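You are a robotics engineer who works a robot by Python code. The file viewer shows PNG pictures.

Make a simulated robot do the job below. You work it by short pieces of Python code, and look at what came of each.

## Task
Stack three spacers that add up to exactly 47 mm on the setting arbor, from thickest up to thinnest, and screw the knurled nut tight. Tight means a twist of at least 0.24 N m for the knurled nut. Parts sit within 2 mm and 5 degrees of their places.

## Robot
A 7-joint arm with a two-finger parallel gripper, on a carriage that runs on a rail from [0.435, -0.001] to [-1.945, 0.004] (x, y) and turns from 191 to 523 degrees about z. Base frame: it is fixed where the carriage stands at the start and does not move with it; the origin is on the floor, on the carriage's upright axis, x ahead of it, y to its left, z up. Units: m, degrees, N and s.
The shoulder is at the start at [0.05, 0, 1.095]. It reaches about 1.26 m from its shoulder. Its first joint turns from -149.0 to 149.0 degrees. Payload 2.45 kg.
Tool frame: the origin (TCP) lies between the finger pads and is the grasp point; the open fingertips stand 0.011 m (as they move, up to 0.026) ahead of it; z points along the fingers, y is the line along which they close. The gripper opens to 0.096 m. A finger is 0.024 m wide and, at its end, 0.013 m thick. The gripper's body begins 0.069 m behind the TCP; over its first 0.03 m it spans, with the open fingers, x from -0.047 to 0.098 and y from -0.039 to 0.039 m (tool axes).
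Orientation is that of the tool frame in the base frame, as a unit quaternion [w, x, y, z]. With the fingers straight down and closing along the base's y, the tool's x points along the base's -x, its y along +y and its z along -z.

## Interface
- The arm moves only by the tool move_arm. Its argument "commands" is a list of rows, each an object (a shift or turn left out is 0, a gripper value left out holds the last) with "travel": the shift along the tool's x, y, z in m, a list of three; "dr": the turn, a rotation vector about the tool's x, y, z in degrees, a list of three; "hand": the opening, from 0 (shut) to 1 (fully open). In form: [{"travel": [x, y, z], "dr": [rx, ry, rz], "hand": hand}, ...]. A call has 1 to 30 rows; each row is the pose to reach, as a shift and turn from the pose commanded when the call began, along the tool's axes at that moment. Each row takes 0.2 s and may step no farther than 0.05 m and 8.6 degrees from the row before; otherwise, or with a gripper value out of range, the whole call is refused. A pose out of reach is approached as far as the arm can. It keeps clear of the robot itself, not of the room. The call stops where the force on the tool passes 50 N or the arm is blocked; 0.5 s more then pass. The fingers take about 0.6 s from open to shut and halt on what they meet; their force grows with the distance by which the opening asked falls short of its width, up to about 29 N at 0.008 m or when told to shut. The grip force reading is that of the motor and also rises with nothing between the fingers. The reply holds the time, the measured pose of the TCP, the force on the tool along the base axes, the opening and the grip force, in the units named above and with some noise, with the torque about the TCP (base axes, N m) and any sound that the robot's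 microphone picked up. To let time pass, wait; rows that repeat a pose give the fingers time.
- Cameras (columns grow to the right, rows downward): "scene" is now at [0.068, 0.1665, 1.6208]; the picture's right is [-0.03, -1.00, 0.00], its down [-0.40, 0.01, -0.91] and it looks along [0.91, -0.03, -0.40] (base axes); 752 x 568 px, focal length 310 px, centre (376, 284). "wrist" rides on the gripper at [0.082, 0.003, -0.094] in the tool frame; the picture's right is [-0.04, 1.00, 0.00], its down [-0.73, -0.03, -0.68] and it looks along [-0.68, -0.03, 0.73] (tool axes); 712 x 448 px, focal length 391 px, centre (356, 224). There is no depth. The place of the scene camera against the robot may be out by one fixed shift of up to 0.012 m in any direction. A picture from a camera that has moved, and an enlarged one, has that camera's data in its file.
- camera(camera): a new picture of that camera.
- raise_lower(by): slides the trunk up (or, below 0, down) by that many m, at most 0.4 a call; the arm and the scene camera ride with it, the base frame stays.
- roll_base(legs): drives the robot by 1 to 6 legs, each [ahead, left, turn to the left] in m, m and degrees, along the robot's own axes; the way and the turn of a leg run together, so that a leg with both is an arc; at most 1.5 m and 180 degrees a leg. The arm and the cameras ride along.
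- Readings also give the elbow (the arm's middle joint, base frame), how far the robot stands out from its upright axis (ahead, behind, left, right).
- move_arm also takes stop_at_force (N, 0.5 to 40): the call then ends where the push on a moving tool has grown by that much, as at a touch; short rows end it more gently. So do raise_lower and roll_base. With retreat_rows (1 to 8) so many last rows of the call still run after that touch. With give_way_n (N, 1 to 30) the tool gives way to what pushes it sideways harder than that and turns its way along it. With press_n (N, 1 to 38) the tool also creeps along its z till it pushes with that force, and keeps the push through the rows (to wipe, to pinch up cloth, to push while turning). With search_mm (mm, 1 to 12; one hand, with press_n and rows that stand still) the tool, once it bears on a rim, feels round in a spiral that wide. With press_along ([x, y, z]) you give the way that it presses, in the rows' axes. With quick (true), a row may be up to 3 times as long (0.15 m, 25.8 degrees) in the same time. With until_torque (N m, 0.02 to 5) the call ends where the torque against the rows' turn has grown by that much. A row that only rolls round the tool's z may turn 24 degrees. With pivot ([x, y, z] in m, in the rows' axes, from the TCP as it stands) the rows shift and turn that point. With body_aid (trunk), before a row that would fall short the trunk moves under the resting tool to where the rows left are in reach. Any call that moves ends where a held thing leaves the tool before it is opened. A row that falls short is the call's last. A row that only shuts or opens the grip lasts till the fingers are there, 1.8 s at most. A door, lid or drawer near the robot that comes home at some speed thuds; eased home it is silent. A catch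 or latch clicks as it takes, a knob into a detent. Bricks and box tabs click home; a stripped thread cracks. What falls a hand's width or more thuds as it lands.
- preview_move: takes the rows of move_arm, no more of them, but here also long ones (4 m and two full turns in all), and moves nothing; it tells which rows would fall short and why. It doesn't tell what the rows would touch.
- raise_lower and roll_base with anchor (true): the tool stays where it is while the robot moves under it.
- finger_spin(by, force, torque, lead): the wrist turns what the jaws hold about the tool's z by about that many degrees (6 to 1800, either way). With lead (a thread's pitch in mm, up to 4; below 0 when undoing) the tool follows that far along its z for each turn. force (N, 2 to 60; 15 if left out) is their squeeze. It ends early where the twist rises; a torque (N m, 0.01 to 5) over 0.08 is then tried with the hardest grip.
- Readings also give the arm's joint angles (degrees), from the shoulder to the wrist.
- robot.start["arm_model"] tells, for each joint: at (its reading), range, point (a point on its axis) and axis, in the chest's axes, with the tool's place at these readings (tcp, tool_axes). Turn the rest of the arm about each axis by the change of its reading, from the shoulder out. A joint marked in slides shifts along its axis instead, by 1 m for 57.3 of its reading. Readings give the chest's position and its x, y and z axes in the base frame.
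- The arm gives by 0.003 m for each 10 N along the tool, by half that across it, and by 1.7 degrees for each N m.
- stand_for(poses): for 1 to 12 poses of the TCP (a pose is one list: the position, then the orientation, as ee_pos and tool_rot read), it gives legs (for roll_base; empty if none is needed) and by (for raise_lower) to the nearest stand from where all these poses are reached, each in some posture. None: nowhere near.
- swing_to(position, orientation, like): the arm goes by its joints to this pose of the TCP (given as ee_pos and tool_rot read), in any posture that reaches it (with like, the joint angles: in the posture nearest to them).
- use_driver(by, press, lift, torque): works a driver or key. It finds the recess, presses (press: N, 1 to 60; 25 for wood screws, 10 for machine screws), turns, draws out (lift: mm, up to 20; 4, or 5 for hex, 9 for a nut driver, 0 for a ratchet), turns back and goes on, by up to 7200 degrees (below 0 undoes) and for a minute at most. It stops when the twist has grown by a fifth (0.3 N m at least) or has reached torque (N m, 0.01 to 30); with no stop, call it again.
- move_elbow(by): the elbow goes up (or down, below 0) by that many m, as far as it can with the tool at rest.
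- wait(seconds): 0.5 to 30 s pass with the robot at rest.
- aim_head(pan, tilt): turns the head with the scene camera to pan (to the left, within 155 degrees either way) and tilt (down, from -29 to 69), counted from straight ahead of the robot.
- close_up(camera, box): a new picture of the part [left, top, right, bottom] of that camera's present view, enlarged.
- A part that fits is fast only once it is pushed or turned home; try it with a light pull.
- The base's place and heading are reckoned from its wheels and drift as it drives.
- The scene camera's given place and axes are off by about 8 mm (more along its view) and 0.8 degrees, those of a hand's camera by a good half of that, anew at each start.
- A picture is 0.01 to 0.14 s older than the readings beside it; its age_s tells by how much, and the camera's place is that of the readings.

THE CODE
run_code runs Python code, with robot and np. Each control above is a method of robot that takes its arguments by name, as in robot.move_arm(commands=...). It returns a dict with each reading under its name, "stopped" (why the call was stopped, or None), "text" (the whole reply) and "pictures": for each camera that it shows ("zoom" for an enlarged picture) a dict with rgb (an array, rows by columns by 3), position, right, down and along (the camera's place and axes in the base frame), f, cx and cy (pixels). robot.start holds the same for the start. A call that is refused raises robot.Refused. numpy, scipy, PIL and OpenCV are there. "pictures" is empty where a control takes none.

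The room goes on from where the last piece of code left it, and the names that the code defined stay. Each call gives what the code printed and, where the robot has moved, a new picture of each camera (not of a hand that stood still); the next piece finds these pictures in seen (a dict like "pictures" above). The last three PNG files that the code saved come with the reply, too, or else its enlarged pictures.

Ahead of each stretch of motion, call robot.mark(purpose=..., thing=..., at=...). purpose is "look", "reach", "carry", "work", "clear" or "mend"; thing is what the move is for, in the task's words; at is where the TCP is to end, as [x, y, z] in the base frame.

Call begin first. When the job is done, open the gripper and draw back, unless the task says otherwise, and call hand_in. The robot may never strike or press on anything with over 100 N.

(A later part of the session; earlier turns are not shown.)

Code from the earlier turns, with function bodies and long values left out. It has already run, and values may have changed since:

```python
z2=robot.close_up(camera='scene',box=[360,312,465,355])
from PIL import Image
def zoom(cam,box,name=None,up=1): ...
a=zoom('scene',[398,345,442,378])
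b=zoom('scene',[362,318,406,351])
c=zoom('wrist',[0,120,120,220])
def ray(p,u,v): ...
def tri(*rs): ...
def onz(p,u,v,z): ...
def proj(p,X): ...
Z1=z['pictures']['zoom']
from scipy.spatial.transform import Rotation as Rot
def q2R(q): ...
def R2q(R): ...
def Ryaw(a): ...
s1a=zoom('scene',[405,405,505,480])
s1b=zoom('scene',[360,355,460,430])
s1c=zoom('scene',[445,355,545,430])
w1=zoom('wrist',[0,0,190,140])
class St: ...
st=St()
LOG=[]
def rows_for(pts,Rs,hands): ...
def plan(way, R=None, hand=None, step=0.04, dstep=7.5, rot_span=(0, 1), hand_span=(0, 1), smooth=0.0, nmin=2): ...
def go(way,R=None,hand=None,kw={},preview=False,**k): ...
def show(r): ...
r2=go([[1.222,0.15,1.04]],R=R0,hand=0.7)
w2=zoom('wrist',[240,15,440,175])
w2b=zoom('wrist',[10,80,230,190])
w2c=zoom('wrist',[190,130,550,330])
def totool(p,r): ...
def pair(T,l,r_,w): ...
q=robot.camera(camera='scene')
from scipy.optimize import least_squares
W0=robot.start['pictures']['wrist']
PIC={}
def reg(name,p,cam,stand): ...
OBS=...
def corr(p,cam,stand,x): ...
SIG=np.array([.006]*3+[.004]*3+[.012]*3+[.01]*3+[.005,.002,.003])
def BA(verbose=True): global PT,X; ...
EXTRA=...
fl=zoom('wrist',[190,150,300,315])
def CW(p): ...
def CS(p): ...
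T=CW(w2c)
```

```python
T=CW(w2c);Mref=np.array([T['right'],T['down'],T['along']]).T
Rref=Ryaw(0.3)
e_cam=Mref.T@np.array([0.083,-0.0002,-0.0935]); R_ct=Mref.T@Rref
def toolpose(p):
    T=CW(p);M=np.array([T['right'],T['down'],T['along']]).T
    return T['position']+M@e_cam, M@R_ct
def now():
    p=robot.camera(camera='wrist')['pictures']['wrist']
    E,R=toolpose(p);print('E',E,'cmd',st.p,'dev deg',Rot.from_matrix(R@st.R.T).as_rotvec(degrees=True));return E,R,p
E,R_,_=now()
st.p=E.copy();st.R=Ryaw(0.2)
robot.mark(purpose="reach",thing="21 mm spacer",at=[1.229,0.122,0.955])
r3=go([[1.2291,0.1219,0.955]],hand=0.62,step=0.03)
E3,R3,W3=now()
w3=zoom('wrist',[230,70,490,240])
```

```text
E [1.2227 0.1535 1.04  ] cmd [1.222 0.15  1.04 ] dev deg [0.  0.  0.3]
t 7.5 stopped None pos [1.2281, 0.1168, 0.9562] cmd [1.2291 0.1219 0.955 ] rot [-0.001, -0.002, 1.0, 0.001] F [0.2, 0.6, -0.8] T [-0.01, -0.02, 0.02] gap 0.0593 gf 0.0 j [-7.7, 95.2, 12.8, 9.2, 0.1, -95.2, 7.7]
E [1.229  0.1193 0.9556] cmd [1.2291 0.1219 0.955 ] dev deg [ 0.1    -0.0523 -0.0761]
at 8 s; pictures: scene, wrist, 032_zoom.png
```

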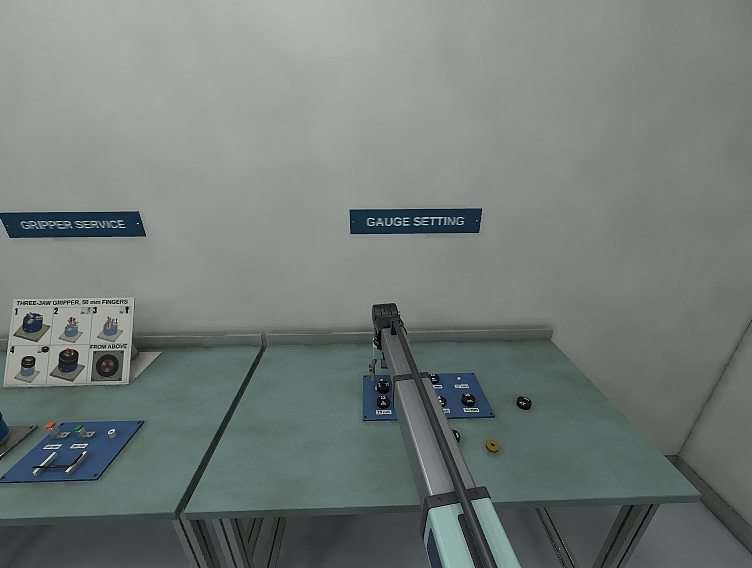

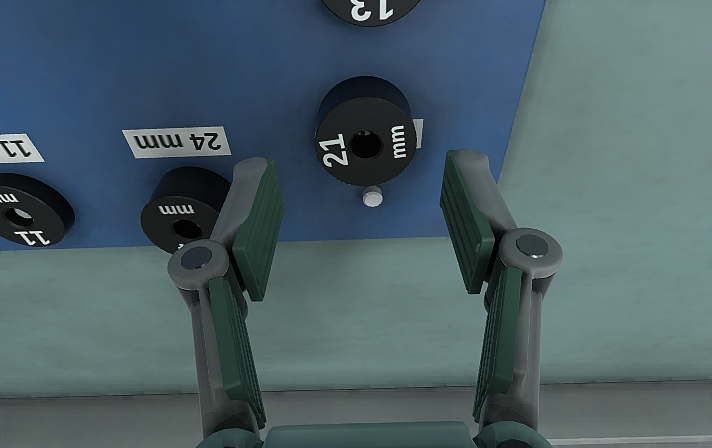

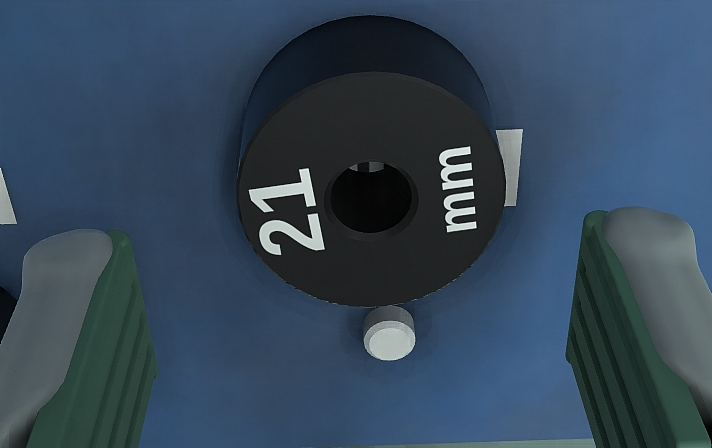

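```python
import cv2
from scipy.ndimage import map_coordinates,gaussian_filter
reg('w3',w3,'w',1);reg('W3',W3,'w',1)
OBS+=[('h21','w3',371,196),('peg9','w3',389,340),('l24a','W3',231,155),('l24b','W3',223.5,126),('l24c','W3',135,158.5),('l24d','W3',122,130),('h11','W3',19,217.5)]
BA()
def circ(c_,r,n=120):
    t=np.linspace(0,2*np.pi,n,endpoint=False);return np.c_[c_[0]+r*np.cos(t),c_[1]+r*np.sin(t),np.full(n,c_[2])]
def projN(p,Xs):
    r=Xs-p['position'];w=r@p['along'];return np.c_[p['cx']+p['f']*(r@p['right'])/w,p['cy']+p['f']*(r@p['down'])/w]
def overlay(p,circles,name,gain=1.0,up=2):
    im=np.clip((p['rgb']/255.)**(1/gain)*255,0,255).astype(np.uint8)
    im=cv2.resize(im,None,fx=up,fy=up,interpolation=cv2.INTER_CUBIC)
    for c_,r in circles:
        for u,v in projN(p,circ(c_,r,72)): cv2.circle(im,(int(round((u+.5)*up-.5)),int(round((v+.5)*up-.5))),1,(255,0,0),-1)
    Image.fromarray(im).save(name)
h=PT['h21']
overlay(CW(w3),[(h,.02),(h,.0075),(h-[0,0,.021],.02)],'o.png',1.8)
```

```text
w rot [0.0784 0.3082 0.3259] [0.1579 0.0966 0.1506] t [-0.001  -0.0008 -0.0008] [0.0038 0.0038 0.0038]
s rot [0.5922 0.2254 0.0773] t [-0.0045 -0.0028  0.0068] odo [-0.0003  0.0006 -0.0005]
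BL [1.0634 0.0361 0.891 ] [0.0039 0.0038 0.004 ]
BR [ 1.0638 -0.0557  0.8912] [0.0039 0.0039 0.004 ]
FL [0.9715 0.0362 0.8911] [0.0039 0.0038 0.004 ]
FR [ 0.9716 -0.0556  0.8911] [0.0039 0.0039 0.004 ]
bBL [1.2972 0.1804 0.8892] [0.0039 0.0039 0.0039]
h11 [ 1.271  -0.0549  0.8998] [0.004  0.0039 0.0039]
h13 [1.1661 0.1251 0.9015] [0.0039 0.0038 0.0039]
h17 [ 1.1532 -0.3178  0.9001] [0.0053 0.0046 0.0053]
h21 [1.2301 0.1215 0.9096] [0.0039 0.0038 0.0039]
h24 [1.271  0.0349 0.9127] [0.0039 0.0039 0.0039]
h9 [ 1.0334 -0.0595  0.9003] [0.0039 0.0039 0.0041]
l24a [1.2448 0.0577 0.8895] [0.0039 0.0038 0.0039]
l24b [1.2299 0.0579 0.8894] [0.0039 0.0038 0.0039]
l24c [1.2449 0.0119 0.8894] [0.0039 0.0039 0.0039]
l24d [1.2299 0.012  0.8894] [0.0039 0.0039 0.0039]
nut [ 1.0063 -0.162   0.895 ] [0.0045 0.0041 0.0048]
peg21 [1.168  0.035  0.8929] [0.0047 0.0039 0.0046]
peg9 [1.271  0.1246 0.8946] [0.0039 0.0039 0.0039]
tip [ 1.0173 -0.0094  0.9619] [0.0039 0.0039 0.004 ]
rms 0.40927252496532823 []
at 8 s; pictures: o.png
```

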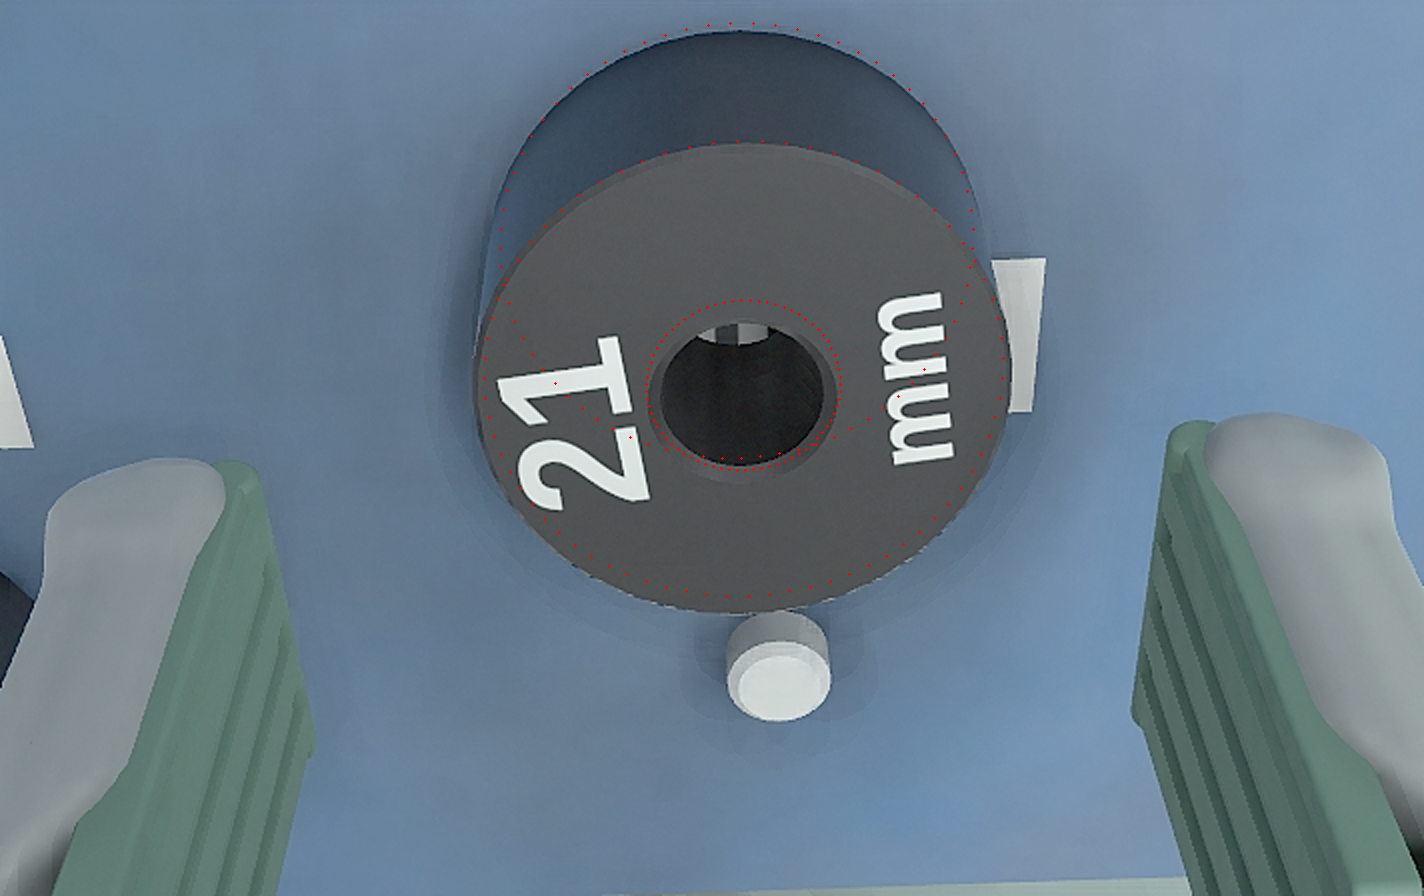

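```python
OBS=[o if o[:2]!=('h21','w3') else ('h21','w3',371.5,200) for o in OBS]
BA(False)
def edges(p,c_,r,ang,sign=0,win=10,sg=1.0,n=60):
    # edge points of a level circle; ang in degrees, 0 = the side away from the camera
    g=gaussian_filter(np.sqrt(p['rgb'].astype(float)),(sg,sg,0))
    d=np.array(c_)-p['position'];a0=np.arctan2(d[1],d[0])
    t=a0+np.radians(np.concatenate([np.linspace(a_,b_,max(4,int(n*abs(b_-a_)/180))) for a_,b_ in ang]))
    f=lambda t,r:projN(p,np.c_[c_[0]+r*np.cos(t),c_[1]+r*np.sin(t),np.full(len(t),c_[2])])
    uv=f(t,r);tg=f(t+1e-3,r)-uv;nr=np.c_[tg[:,1],-tg[:,0]];nr/=np.linalg.norm(nr,axis=1)[:,None]
    nr*=np.sign(((f(t,r*1.01)-uv)*nr).sum(1))[:,None]
    s=np.arange(-win,win+.01,.25);out=[]
    H,W=g.shape[:2]
    for q,m in zip(uv,nr):
        L=q+s[:,None]*m
        if L.min()<1 or L[:,0].max()>W-2 or L[:,1].max()>H-2: continue
        v=np.array([map_coordinates(g[...,k],[L[:,1],L[:,0]],order=1) for k in range(3)]).T
        dv=np.gradient(v,axis=0)
        sc=np.linalg.norm(dv,axis=1) if sign==0 else sign*dv.sum(1)
        out.append(L[np.argmax(sc)])
    return np.array(out)
def planept(p,uv,z):
    d=p['along']+np.outer((uv[:,0]+.5-p['cx'])/p['f'],p['right'])+np.outer((uv[:,1]+.5-p['cy'])/p['f'],p['down'])
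    return p['position']+d*((z-p['position'][2])/d[:,2])[:,None]
def fitc(p,uv,z,r=None):
    P=planept(p,uv,z)[:,:2]
    f=lambda v:np.linalg.norm(P-v[:2],axis=1)-(v[2] if r is None else r)
    s=least_squares(f,np.r_[P.mean(0),r or np.linalg.norm(P-P.mean(0),axis=1).mean()],loss='cauchy',f_scale=1e-4,x_scale=1e-3)
    return s.x,np.median(np.abs(s.fun))
p=CW(w3);h=PT['h21'];print(h,X[:6])
e=edges(p,h+[.0005,0,0],.0203,[(-85,85)],1,win=12);print('top far',fitc(p,e,h[2]-.0005))
e2=edges(p,h+[.0005,0,-.0205],.0203,[(115,245)],1,win=12);print('bot near',fitc(p,e2,h[2]-.0205),fitc(p,e2,h[2]-.0205,.02))
e3=edges(p,h+[.0005,0,-.001],.0062,[(-130,130)],1,win=5);print('hole',fitc(p,e3,h[2]-.001))
for zt in (0.908,0.910,0.912,.914):
    print(zt,fitc(p,e,zt-.0005,.02),fitc(p,e2,zt-.0205,.02))
```

```text
[1.2303 0.1215 0.91  ] [ 0.0007  0.0052  0.0056 -0.001  -0.0009 -0.0008]
top far (array([1.2311, 0.1213, 0.0209]), np.float64(6.420805845874095e-05))
bot near (array([1.2314, 0.1213, 0.021 ]), np.float64(1.5802737706314962e-05)) (array([1.2142, 0.1214, 0.02  ]), np.float64(0.0088716863007646))
hole (array([1.2313, 0.1214, 0.0064]), np.float64(2.112487160717833e-05))
0.908 (array([1.2338, 0.1213, 0.02  ]), np.float64(0.00026206105374560265)) (array([1.2157, 0.1214, 0.02  ]), np.float64(0.008676183001282466))
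0.91 (array([1.2322, 0.1213, 0.02  ]), np.float64(0.00020467029579592476)) (array([1.2141, 0.1214, 0.02  ]), np.float64(0.008873197948752734))
0.912 (array([1.2306, 0.1213, 0.02  ]), np.float64(9.053305470397947e-05)) (array([1.2295, 0.1213, 0.02  ]), np.float64(9.107833203752039e-05))
0.914 (array([1.229 , 0.1213, 0.02  ]), np.float64(7.734411743226532e-05)) (array([1.191 , 0.1247, 0.02  ]), np.float64(0.004023396644863855))
at 8 s; pictures: none, as the robot has not moved
```

```python
T=CW(w2c);Mref=np.array([T['right'],T['down'],T['along']]).T
pp=[np.mean(pair(T,l,r_,0.0667),0)-T['position'] for l,r_ in [((141,90),(533,74)),((166,195),(516,180)),((117,372),(580,357)),((76,272),(613,255))]]
print(np.array(pp))
e_cam=Mref.T@np.array([np.mean(pp,0)[0],np.mean(pp,0)[1],-0.0935]); R_ct=Mref.T@Rref
E,R_,_=now()
tgt=np.array([1.2313,0.1213,0.918])
robot.mark(purpose="reach",thing="21 mm spacer",at=[float(x) for x in tgt])
r4=go([st.p+(tgt-E)*[1,.7,1]],step=0.012)
E,R_,_=now()
```

```text
[[ 0.073  -0.0003 -0.1116]
 [ 0.0965 -0.0002 -0.1114]
 [ 0.0918  0.0001 -0.067 ]
 [ 0.0699 -0.0001 -0.0662]]
E [1.2286 0.119  0.9556] cmd [1.2291 0.1219 0.955 ] dev deg [ 0.1    -0.0523 -0.0761]
t 8.9 stopped None pos [1.2342, 0.1178, 0.9176] cmd [1.2318 0.1235 0.9174] rot [-0.001, -0.002, 1.0, 0.001] F [0.5, -0.1, 0.7] T [0.0, -0.01, 0.01] gap 0.0597 gf 0.0 j [-7.8, 92.6, 12.9, 9.3, 0.1, -92.7, 7.7]
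E [1.2331 0.12   0.9188] cmd [1.2318 0.1235 0.9174] dev deg [0.074  0.0008 0.1054]
at 9 s; pictures: scene, wrist
```

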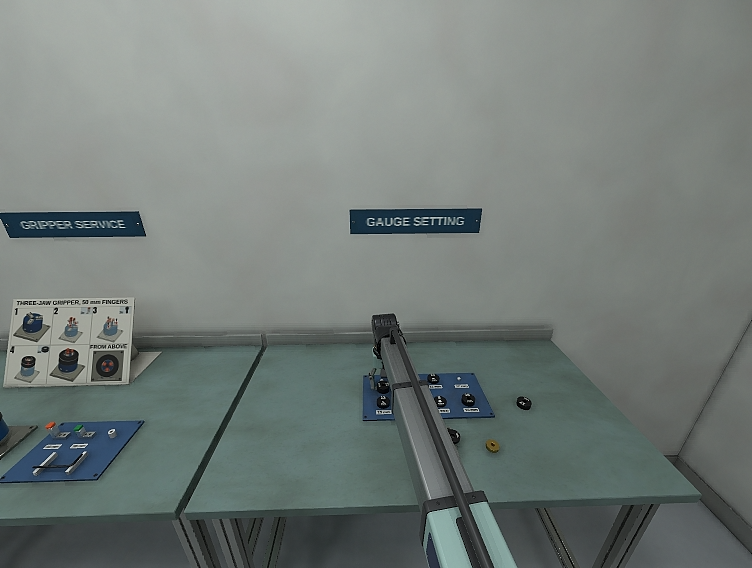

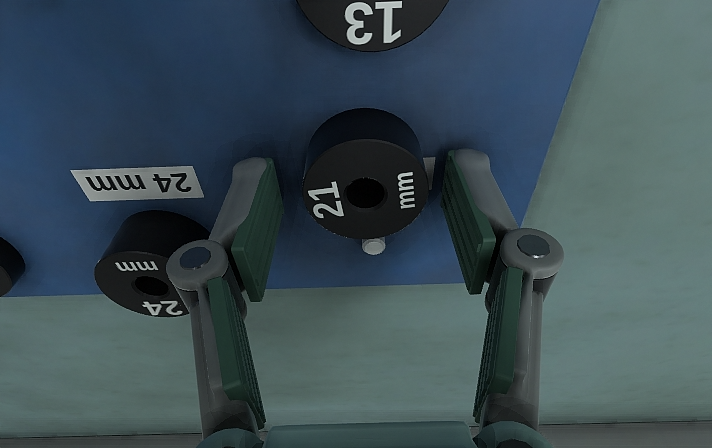

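```python
def fitsp(pz,c0,th,far=[(-80,80)],near=[(120,240)],R=.021,RH=.0064,win=14,hole=True,name=None,wh=5):
    p=CW(pz);c0=np.array(c0,float)
    for it in range(2):
        sets=[]
        w=win if it==0 else 4
        if far: sets.append((edges(p,c0-[0,0,.0005],R,far,1,win=w),-.0005,R))
        if near: sets.append((edges(p,c0-[0,0,th-.0005],R,near,1,win=w),-(th-.0005),R))
        if hole and it==1: sets.append((edges(p,c0-[0,0,.001],RH,[(-130,130)],1,win=wh),-.001,RH))
        def f(v): return np.concatenate([np.linalg.norm(planept(p,e,v[2]+dz)[:,:2]-v[:2],axis=1)-r for e,dz,r in sets if len(e)])
        s=least_squares(f,c0,loss='soft_l1',f_scale=1e-4,x_scale=1e-3)
        s=least_squares(f,s.x,loss='cauchy',f_scale=1e-4,x_scale=1e-3);c0=s.x
    if name: overlay(p,[(c0-[0,0,.0005],R),(c0-[0,0,.001],RH),(c0-[0,0,th-.0005],R)],name,1.8)
    print('fit',c0,'med',np.median(np.abs(s.fun)))
    return c0
w4=zoom('wrist',[230,90,490,260]);reg('w4',w4,'w',1)
c4=fitsp(w4,[1.2313,.1213,.91],.021,far=[(-60,-15),(15,60)])
c3=fitsp(w3,[1.2313,.1213,.91],.021)
c2=fitsp(w2,[1.2313,.1213,.91],.021,win=8)
c1=fitsp(w1,[1.2313,.1213,.91],.021,win=8)
```

```text
fit [1.2316 0.1213 0.9105] med 2.810614572483147e-05
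fit [1.2317 0.1214 0.9093] med 4.589909763118034e-05
fit [1.2303 0.1211 0.9085] med 5.1781911390942625e-05
fit [1.2312 0.1201 0.9089] med 5.643935619958126e-05
at 9 s; pictures: 038_zoom.png
```

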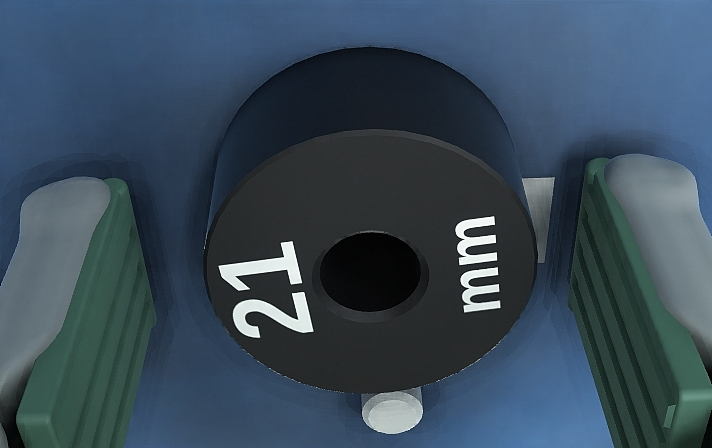

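```python
def grip(h):
    r=robot.move_arm(commands=[dict(hand=float(h))]);st.hand=h;LOG.append(r);show(r);return r
r5=grip(0.3)
E5,R5,W5=now()
w5=zoom('wrist',[230,90,490,260])
c5=fitsp(w5,c4,.021,far=[(-45,-15),(15,45)],near=[(135,225)]);print(c5-E5)
```

```text
t 9.7 stopped None pos [1.234, 0.1183, 0.9177] cmd [1.2318 0.1235 0.9174] rot [-0.001, -0.002, 1.0, 0.001] F [-0.4, 1.0, 0.2] T [0.01, -0.01, 0.01] gap 0.0415 gf 29.3 j [-7.8, 92.6, 12.9, 9.3, 0.1, -92.7, 7.7]
  > mean force: [-0.01, 0.44, 0.12]
E [1.233  0.1204 0.9189] cmd [1.2318 0.1235 0.9174] dev deg [ 0.0648 -0.0053  0.1008]
fit [1.2315 0.1203 0.9105] med 2.3871187038306246e-05
[-0.0015 -0.0001 -0.0084]
at 10 s; pictures: scene, wrist, 041_zoom.png
```

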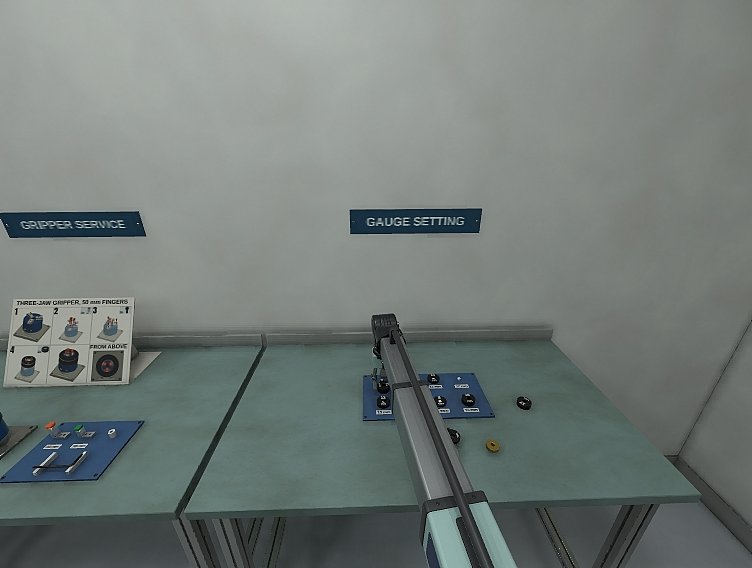

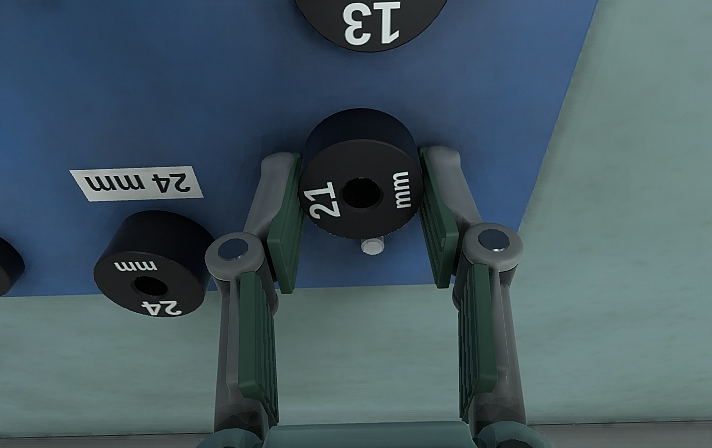

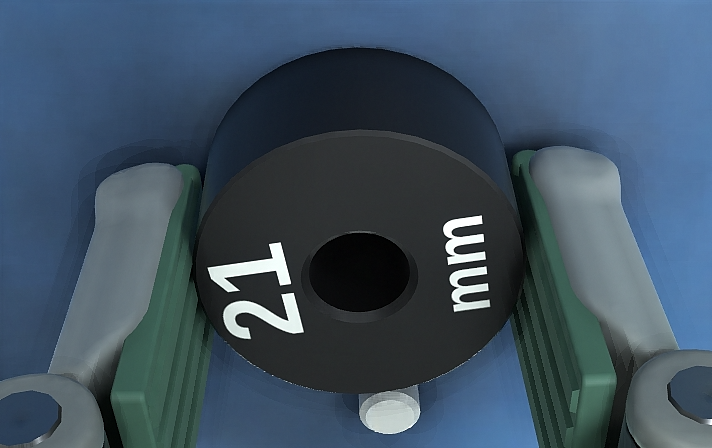

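```python
robot.mark(purpose="carry",thing="21 mm spacer",at=[1.036,-0.009,1.015])
r6=go([st.p+[0,0,0.085],[1.036,-0.008,1.015]],smooth=0.06,step=0.035)
E6,R6,W6=now()
w6=zoom('wrist',[230,0,490,170])
```

```text
t 11.4 stopped stopped in row 7: the held thing left the tool; the commanded pose is now the measured one pos [1.2006, 0.0971, 1.0005] cmd [1.2006 0.0971 1.0005] rot [-0.001, -0.002, 1.0, 0.0] F [0.3, -0.7, 0.6] T [-0.01, 0.0, -0.01] gap 0.0284 gf 0.2 j [-6.7, 98.5, 12.0, 8.6, 0.0, -98.6, 6.7]
  > stopped in row 7: the held thing left the tool; the commanded pose is now the measured one
E [1.1993 0.1003 1.0001] cmd [1.2006 0.0971 1.0005] dev deg [ 0.0246 -0.0318  0.0271]
at 11 s; pictures: scene, wrist, 045_zoom.png
```

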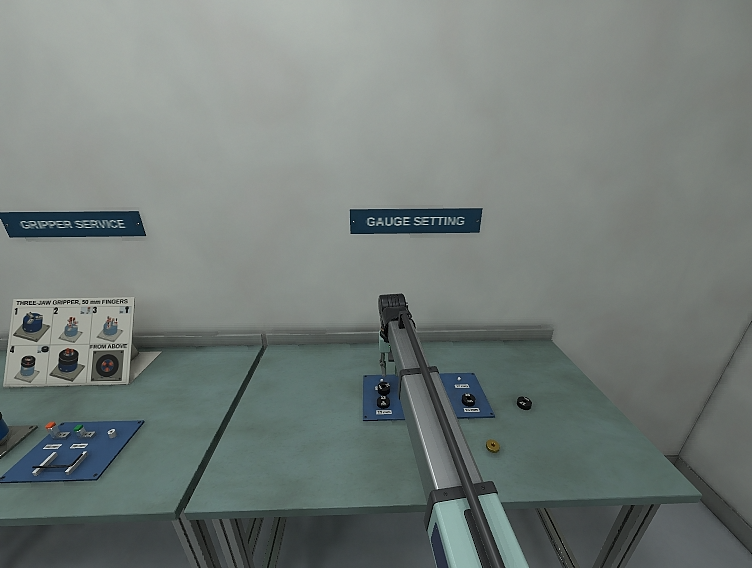

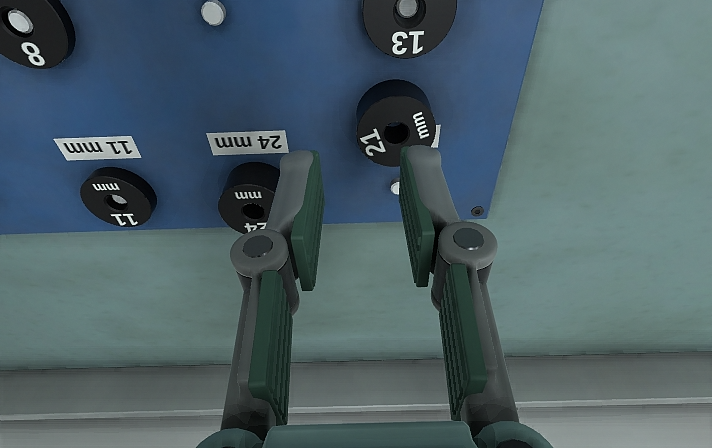

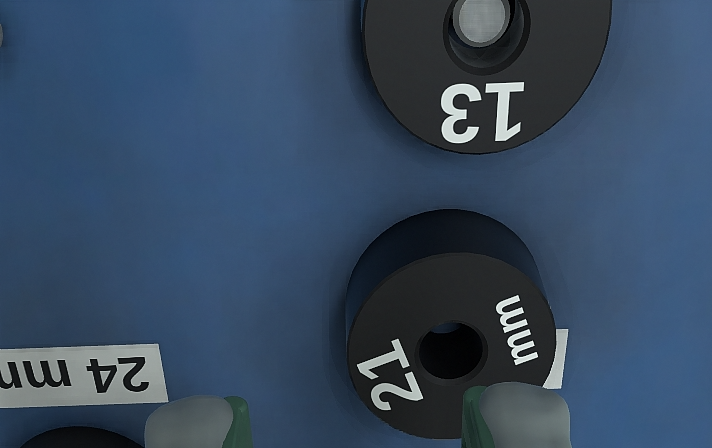

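```python
print(r6['text'])
w6b=zoom('wrist',[320,60,480,180])
c6=fitsp(w6b,[1.226,.119,.91],.021,far=[(-90,-5),(70,90)] ,win=25,name='o.png')
print(onz(CW(w6b),*proj(CW(w6b),onz(CW(w6),451,350,.91)),.91))
fl=zoom('wrist',[220,130,500,310])
Image.fromarray(fl['rgb']).save('f.png')
```

```text
t: 11.4
ee_pos: [1.2006, 0.0971, 1.0005]
tool_rot: [-0.001, -0.002, 1.0, 0.0]
force: [0.3, -0.7, 0.6]
torque: [-0.01, 0.0, -0.01]
finger_gap: 0.0284
grasp_force: 0.2
joint angles: [-6.7, 98.5, 12.0, 8.6, 0.0, -98.6, 6.7]
elbow: [1.1014, 0.0865, 1.2023]
joints allow a turn about the tool's z of: [160.0, -170.0]
trunk travel left (down, up): [-0.6, 0.11]
robot x, y, heading: [0.3444, -0.0014, 0.3]
stands out: [0.903, 2.502, 0.3, 0.219]
chest position: [0.3459, -0.0004, 1.0953]
chest axes: [[1.0, 0.0039, 0.0], [-0.0039, 1.0, 0.0002], [0.0, -0.0002, 1.0]]
head pan, tilt: [-1.7, 23.8]
stopped in row 7: the held thing left the tool; the commanded pose is now the measured one
fit [1.2224 0.1194 0.9098] med 2.3529206999230255e-05
[1.2214 0.1193 0.91  ]
at 11 s; pictures: o.png, f.png
```

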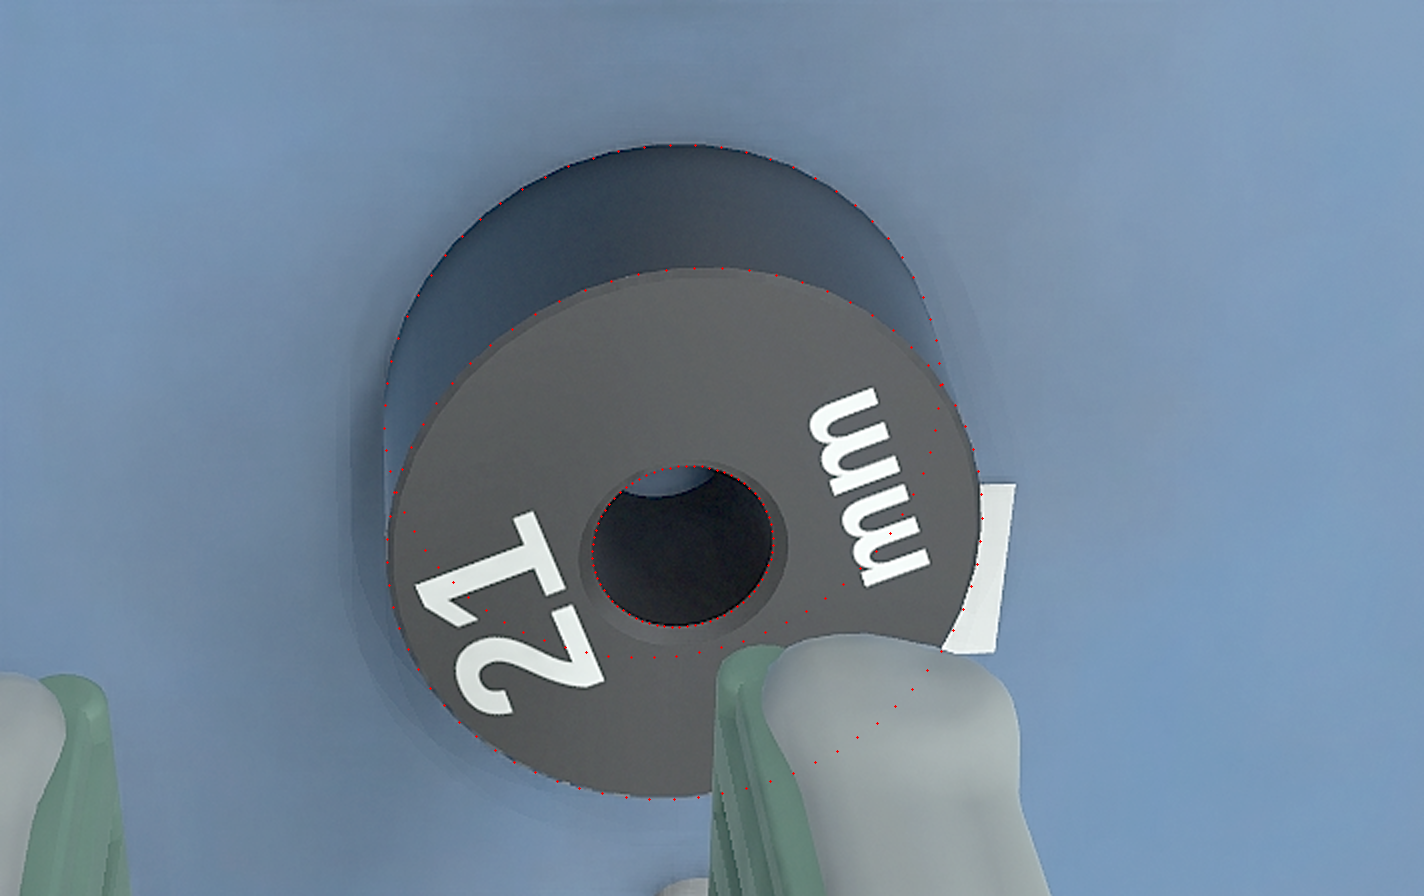

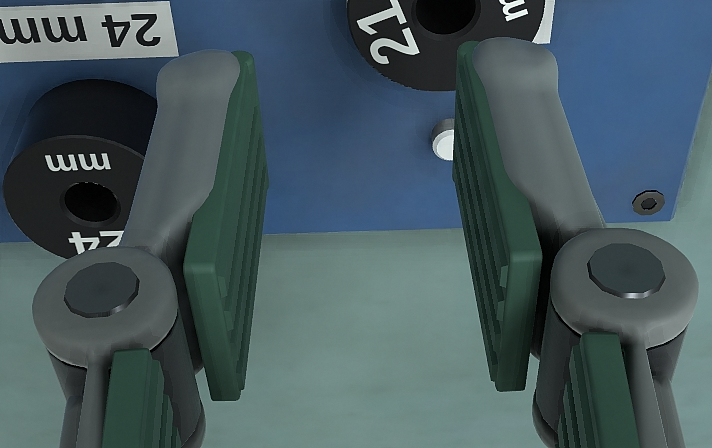

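```python
def tipz(pz,l,r_,gap):
    T=CW(pz);E,_=toolpose(pz);A_,B_=pair(T,l,r_,gap);print(gap,(A_+B_)/2-E)
tipz(w2c,(141,90),(533,74),.0667)
tipz(w3,(127,237),(586,216),.0593)
tipz(w4,(126,183),(587,162),.0597)
tipz(w5,(197,168),(515,153),.0415)
tipz(fl,(254,56),(458,46),.0284)
tipz(w2c,(117,372),(580,357),.0667)
tipz(fl,(240,398),(498,389),.0284)
tipz(fl,(269,183),(453,175),.0284)
W0_=dict(W0);T=CW(W0_);E,_=toolpose(W0_);A_,B_=pair(T,(230,235),(498,219),.0959);print((A_+B_)/2-E)
A_,B_=pair(T,(211,183),(513,170),.0959);print((A_+B_)/2-E)
print('13',onz(CW(w6),486,22,.902))
```

```text
0.0667 [-0.0098 -0.0002 -0.0181]
0.0593 [-0.0095 -0.0002 -0.02  ]
0.0597 [-0.0095 -0.0002 -0.0203]
0.0415 [-0.0101 -0.0001 -0.0223]
0.0284 [-0.0097 -0.0001 -0.0232]
0.0667 [0.009  0.0002 0.0265]
0.0284 [0.0028 0.0002 0.0267]
0.0284 [ 0.0128  0.     -0.0226]
[ 0.0128  0.     -0.0084]
[-0.0096 -0.0001 -0.0079]
13 [1.1645 0.1239 0.902 ]
at 11 s; pictures: none, as the robot has not moved
```

```python
st.p=E6.copy();st.R=R6.copy();st.R=Ryaw(0.2+0.03)
robot.mark(purpose="mend",thing="21 mm spacer",at=[1.2224,0.1194,0.915])
r7=go([[1.2224,0.1197,0.962],[1.2224,0.1197,0.9148]],hand=0.62,hand_span=(0,.4),smooth=0.025,step=0.02)
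E7,R7,W7=now()
w7=zoom('wrist',[230,90,490,260])
c7=fitsp(w7,c6,.021,far=[(-60,-15),(15,60)]);print(c7-E7)
```

```text
t 13.2 stopped None pos [1.2244, 0.1187, 0.9135] cmd [1.2224 0.1197 0.9148] rot [-0.001, -0.002, 1.0, 0.0] F [-0.2, -0.2, -0.1] T [0.01, 0.01, 0.03] gap 0.0597 gf 0.0 j [-8.0, 92.4, 12.5, 9.2, 0.1, -92.5, 7.9]
E [1.2233 0.121  0.9124] cmd [1.2224 0.1197 0.9148] dev deg [ 0.0244  0.0058 -0.0022]
fit [1.2235 0.1193 0.9078] med 2.2833958491290992e-05
[ 0.0002 -0.0018 -0.0046]
at 13 s; pictures: scene, wrist, 051_zoom.png
```

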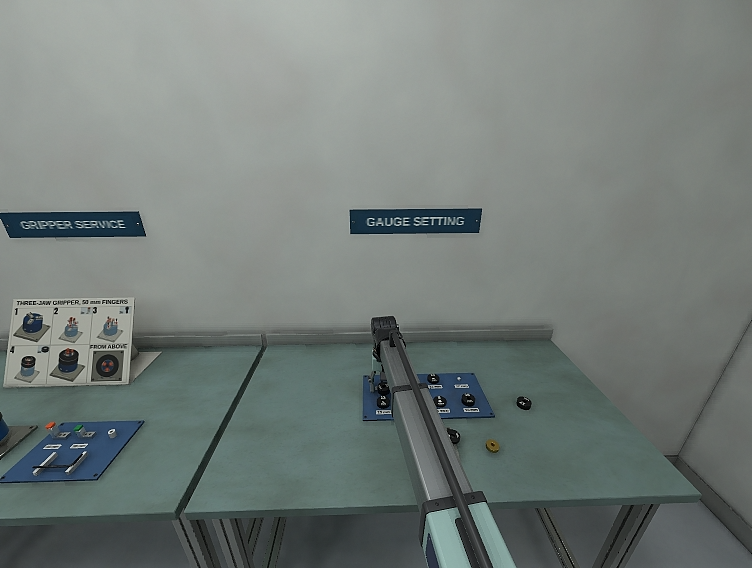

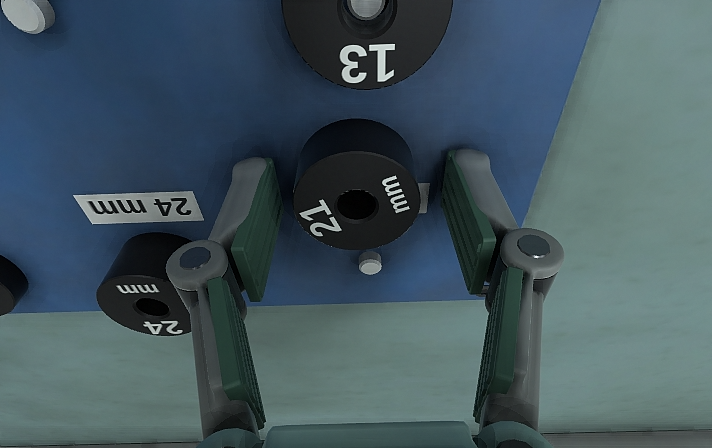

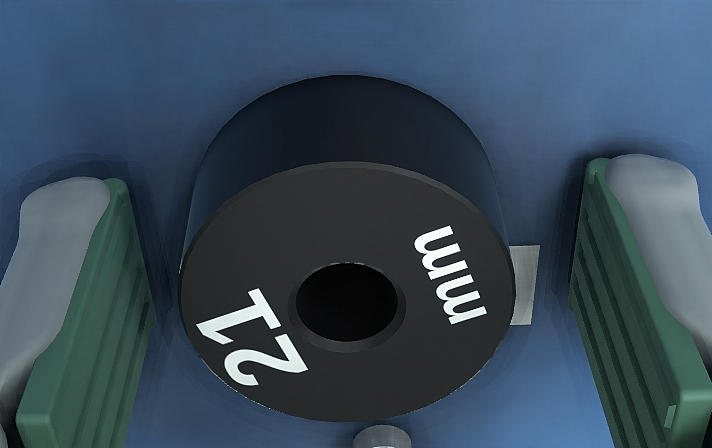

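```python
r8=grip(0.0)
E8,R8,W8=now()
w8=zoom('wrist',[230,90,490,260])
c8=fitsp(w8,E8+[0,0,-.0046],.021,far=[(-45,-15),(15,45)],near=[(135,225)]);print(c8-E8)
robot.mark(purpose="carry",thing="21 mm spacer",at=[1.2224,0.1197,0.935])
r9=go([st.p+[0,0,0.02]],step=0.005)
E9,R9,W9=now()
w9=zoom('wrist',[230,90,490,260])
c9=fitsp(w9,E9+[0,0,-.0046],.021,far=[(-45,-15),(15,45)],near=[(135,225)]);print(c9-E9)
```

```text
t 14.4 stopped None pos [1.2238, 0.1193, 0.9141] cmd [1.2224 0.1197 0.9148] rot [-0.001, -0.002, 1.0, -0.001] F [-0.9, 0.2, -0.3] T [0.04, 0.02, -0.01] gap 0.0419 gf 29.1 j [-8.0, 92.4, 12.5, 9.2, 0.0, -92.5, 7.9]
  > mean force: [-0.34, 0.16, 0.35]
E [1.2232 0.1205 0.9124] cmd [1.2224 0.1197 0.9148] dev deg [-0.0703 -0.0028 -0.0044]
fit [1.2235 0.1203 0.9079] med 2.3402234963814956e-05
[ 0.0002 -0.0001 -0.0045]
t 16.1 stopped None pos [1.2252, 0.1182, 0.9329] cmd [1.2224 0.1197 0.9348] rot [-0.001, -0.002, 1.0, -0.001] F [0.2, 0.5, -1.6] T [-0.03, 0.02, 0.0] gap 0.0419 gf 28.9 j [-7.9, 93.7, 12.5, 9.2, 0.0, -93.8, 7.8]
E [1.2242 0.1202 0.9324] cmd [1.2224 0.1197 0.9348] dev deg [-0.1555  0.0432  0.078 ]
fit [1.2243 0.12   0.928 ] med 2.0161499882440873e-05
[ 0.0002 -0.0002 -0.0045]
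at 16 s; pictures: scene, wrist, 055_zoom.png, 058_zoom.png
```

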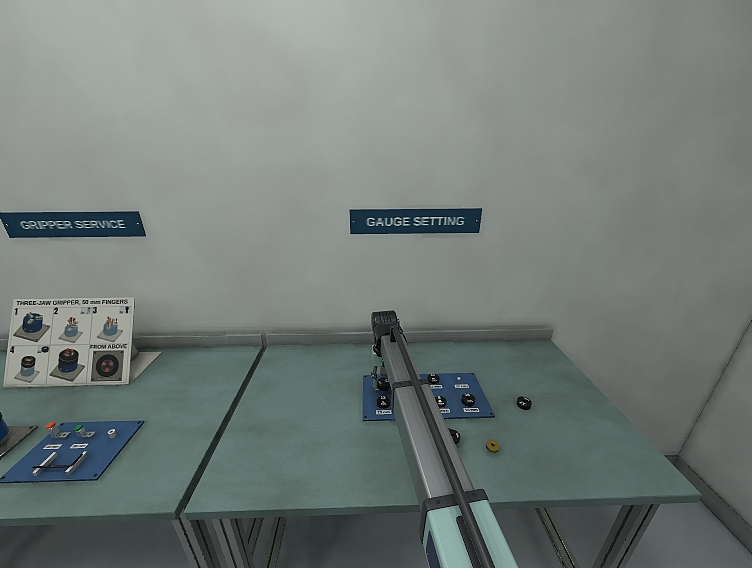

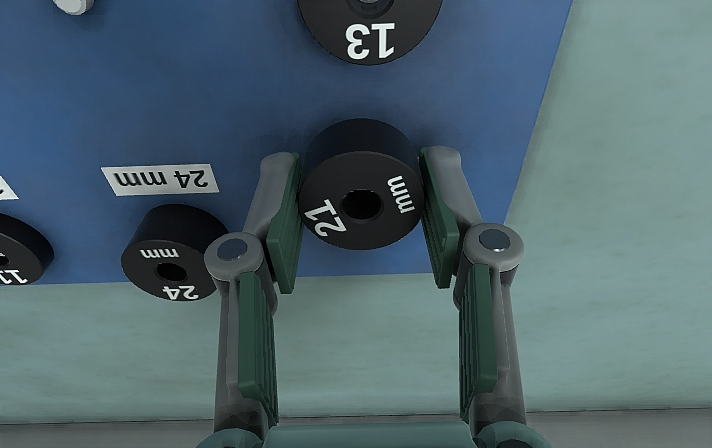

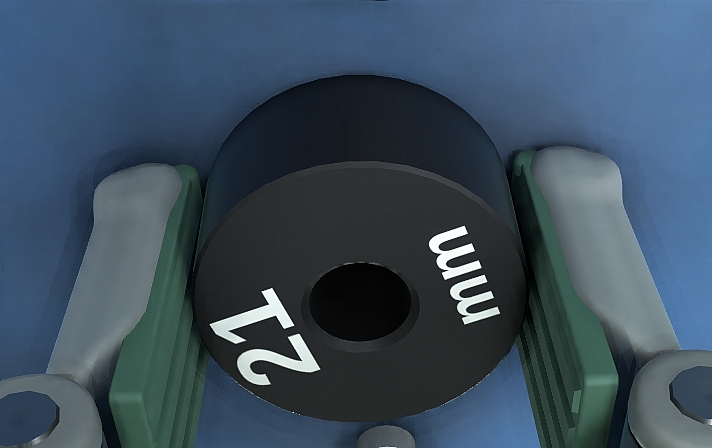

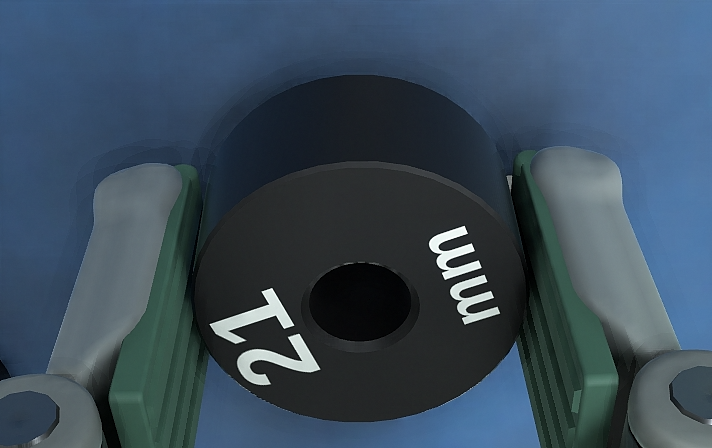

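```python
robot.mark(purpose="carry",thing="21 mm spacer",at=[1.036,-0.009,1.012])
r10=go([[1.215,0.115,0.965],[1.11,0.042,1.012],[1.034,-0.009,1.012]],smooth=0.05,step=0.02)
E10,R10,W10=now()
w10=zoom('wrist',[230,0,490,170])
```

```text
t 20.2 stopped None pos [1.0357, -0.011, 1.0111] cmd [ 1.034 -0.009  1.012] rot [-0.001, -0.002, 1.0, 0.0] F [-0.5, -0.7, -1.8] T [-0.03, -0.04, -0.01] gap 0.0419 gf 29.0 j [1.2, 101.7, 7.1, 4.0, -0.1, -101.8, -1.2]
E [ 1.0347 -0.0087  1.0114] cmd [ 1.034 -0.009  1.012] dev deg [-0.0924  0.0665  0.0156]
at 20 s; pictures: scene, wrist, 062_zoom.png
```

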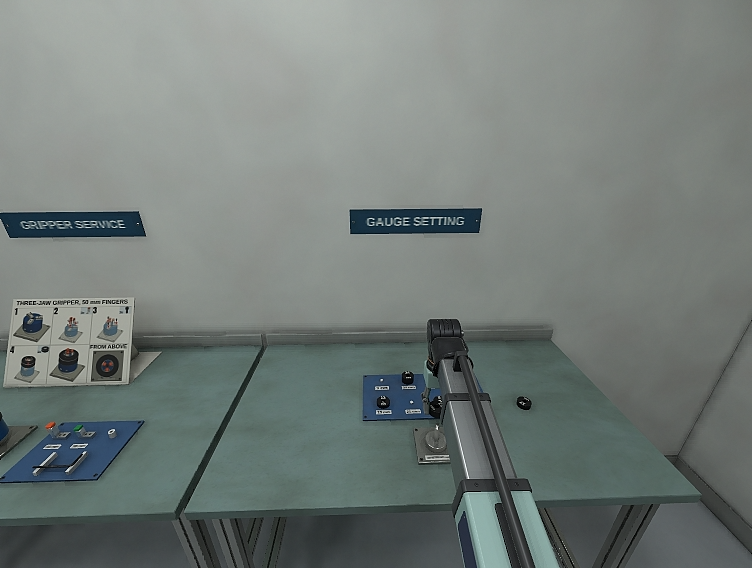

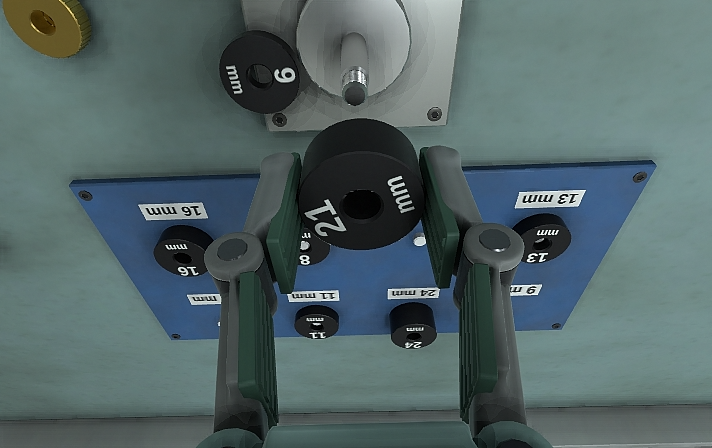

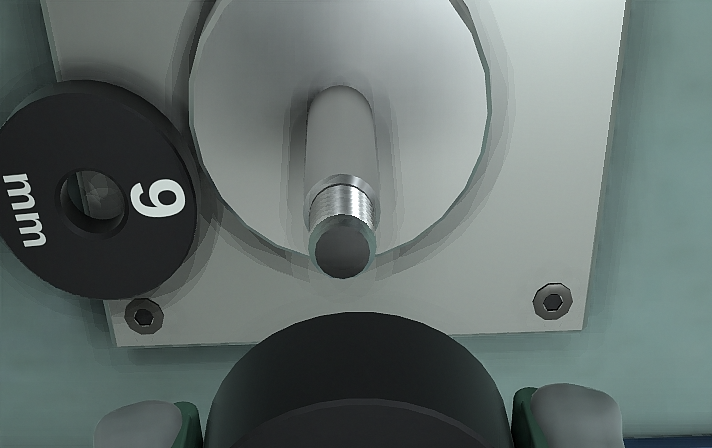

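```python
w10a=zoom('wrist',[300,20,410,115])
w10n=zoom('wrist',[0,0,120,75])
w10s=zoom('wrist',[230,90,490,260])
w109=zoom('wrist',[200,20,330,130])
s10=zoom('scene',[405,385,475,465])
c10=fitsp(w10s,E10+[0,0,-.0046],.021,far=[(-45,-15),(15,45)],near=[(135,225)]);print(c10-E10)
Image.fromarray(w10a['rgb']).save('a.png');Image.fromarray(w10n['rgb']).save('b.png');Image.fromarray(s10['rgb']).save('c.png')
```

```text
fit [ 1.0349 -0.0089  1.0069] med 2.290086352411307e-05
[ 0.0002 -0.0001 -0.0045]
at 20 s; pictures: a.png, b.png, c.png
```

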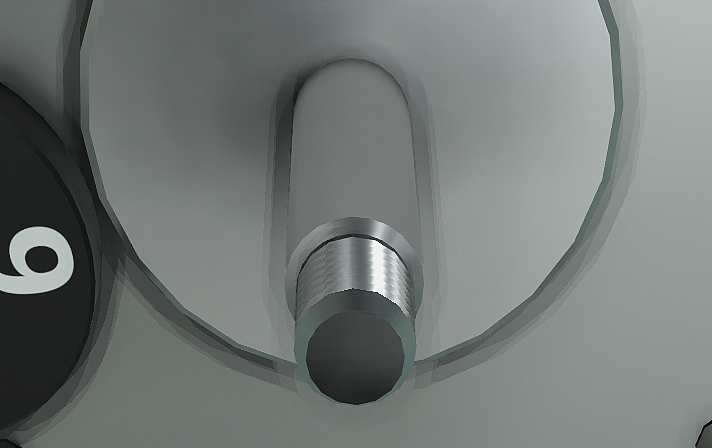

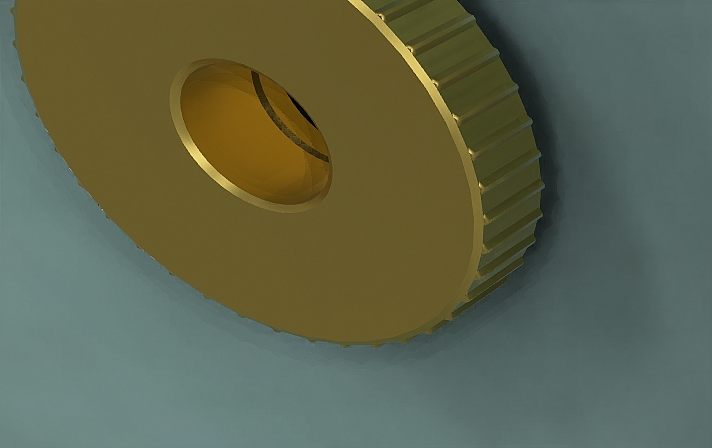

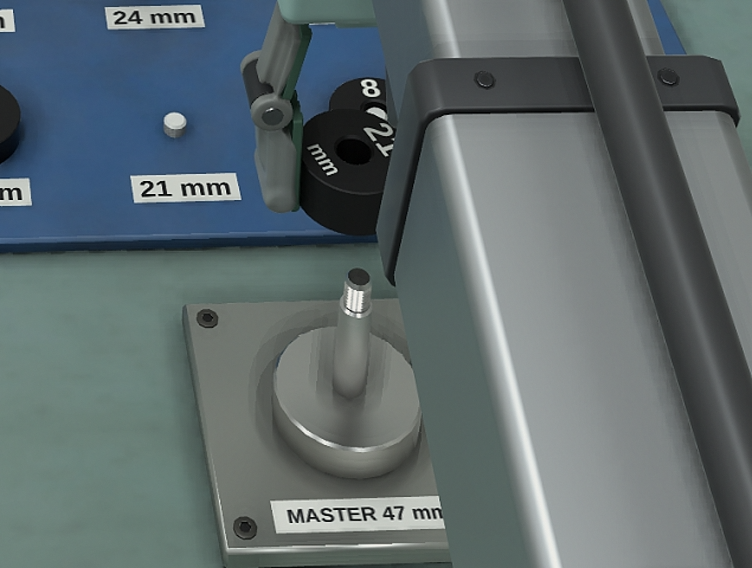

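```python
for n,p in dict(w10=w10,w10a=w10a,w10n=w10n,w10s=w10s,W10=W10).items(): reg(n,p,'w',1)
reg('s10',s10,'s',1)
u=proj(CW(w10s),c10)
OBS+=[('tip','w10a',355,357.5),('BL','w10',552.5,301),('BR','w10',144,316),('nut','w10n',250.5,135),
('bBL','W10',556.5,326),('tip','s10',358,277),('BL','s10',207,318),('FL','s10',245,527),('peg21','s10',175,120),
('held','s10',353,150),('held','w10s',u[0],u[1]),('h24','W10',414,331),('h13','W10',543,243)]
Xold=X.copy()
BA()
```

```text
w rot [-0.1313  0.2849  0.4479] [0.1131 0.0706 0.0897] t [-0.0009 -0.0012 -0.0003] [0.0038 0.0038 0.0037]
s rot [0.4425 0.2275 0.2346] t [-0.0037 -0.007   0.0044] odo [-0.0012  0.0007 -0.0003]
BL [1.0639 0.0359 0.8904] [0.0038 0.0038 0.0039]
BR [ 1.0639 -0.0564  0.8904] [0.0038 0.0038 0.0039]
FL [0.9718 0.0361 0.8904] [0.0038 0.0038 0.0039]
FR [ 0.9715 -0.0561  0.8904] [0.0038 0.0038 0.0039]
bBL [1.2985 0.1805 0.8887] [0.0039 0.0038 0.0039]
h11 [ 1.272  -0.0556  0.8987] [0.0039 0.0038 0.0039]
h13 [1.1672 0.1252 0.9006] [0.0038 0.0038 0.0038]
h17 [ 1.1529 -0.3192  0.8989] [0.0051 0.0044 0.005 ]
h21 [1.2313 0.1215 0.909 ] [0.0038 0.0038 0.0039]
h24 [1.2721 0.0345 0.9117] [0.0039 0.0038 0.0039]
h9 [ 1.0338 -0.0602  0.8994] [0.0039 0.0038 0.0039]
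held [ 1.0369 -0.0087  1.0048] [0.0041 0.0038 0.0042]
l24a [1.2459 0.0574 0.8884] [0.0038 0.0038 0.0039]
l24b [1.231  0.0576 0.8883] [0.0038 0.0038 0.0039]
l24c [1.2459 0.0115 0.8883] [0.0038 0.0038 0.0039]
l24d [1.2308 0.0116 0.8883] [0.0038 0.0038 0.0039]
nut [ 1.0044 -0.162   0.8961] [0.0038 0.0039 0.004 ]
peg21 [1.1691 0.0346 0.8919] [0.0046 0.0038 0.0045]
peg9 [1.2722 0.1245 0.8937] [0.0039 0.0038 0.0039]
tip [ 1.0179 -0.01    0.9613] [0.0038 0.0038 0.0039]
rms 0.5774513557639143 [(('h24', 'W10'), array([0. , 4.5]))]
at 20 s; pictures: none, as the robot has not moved
```

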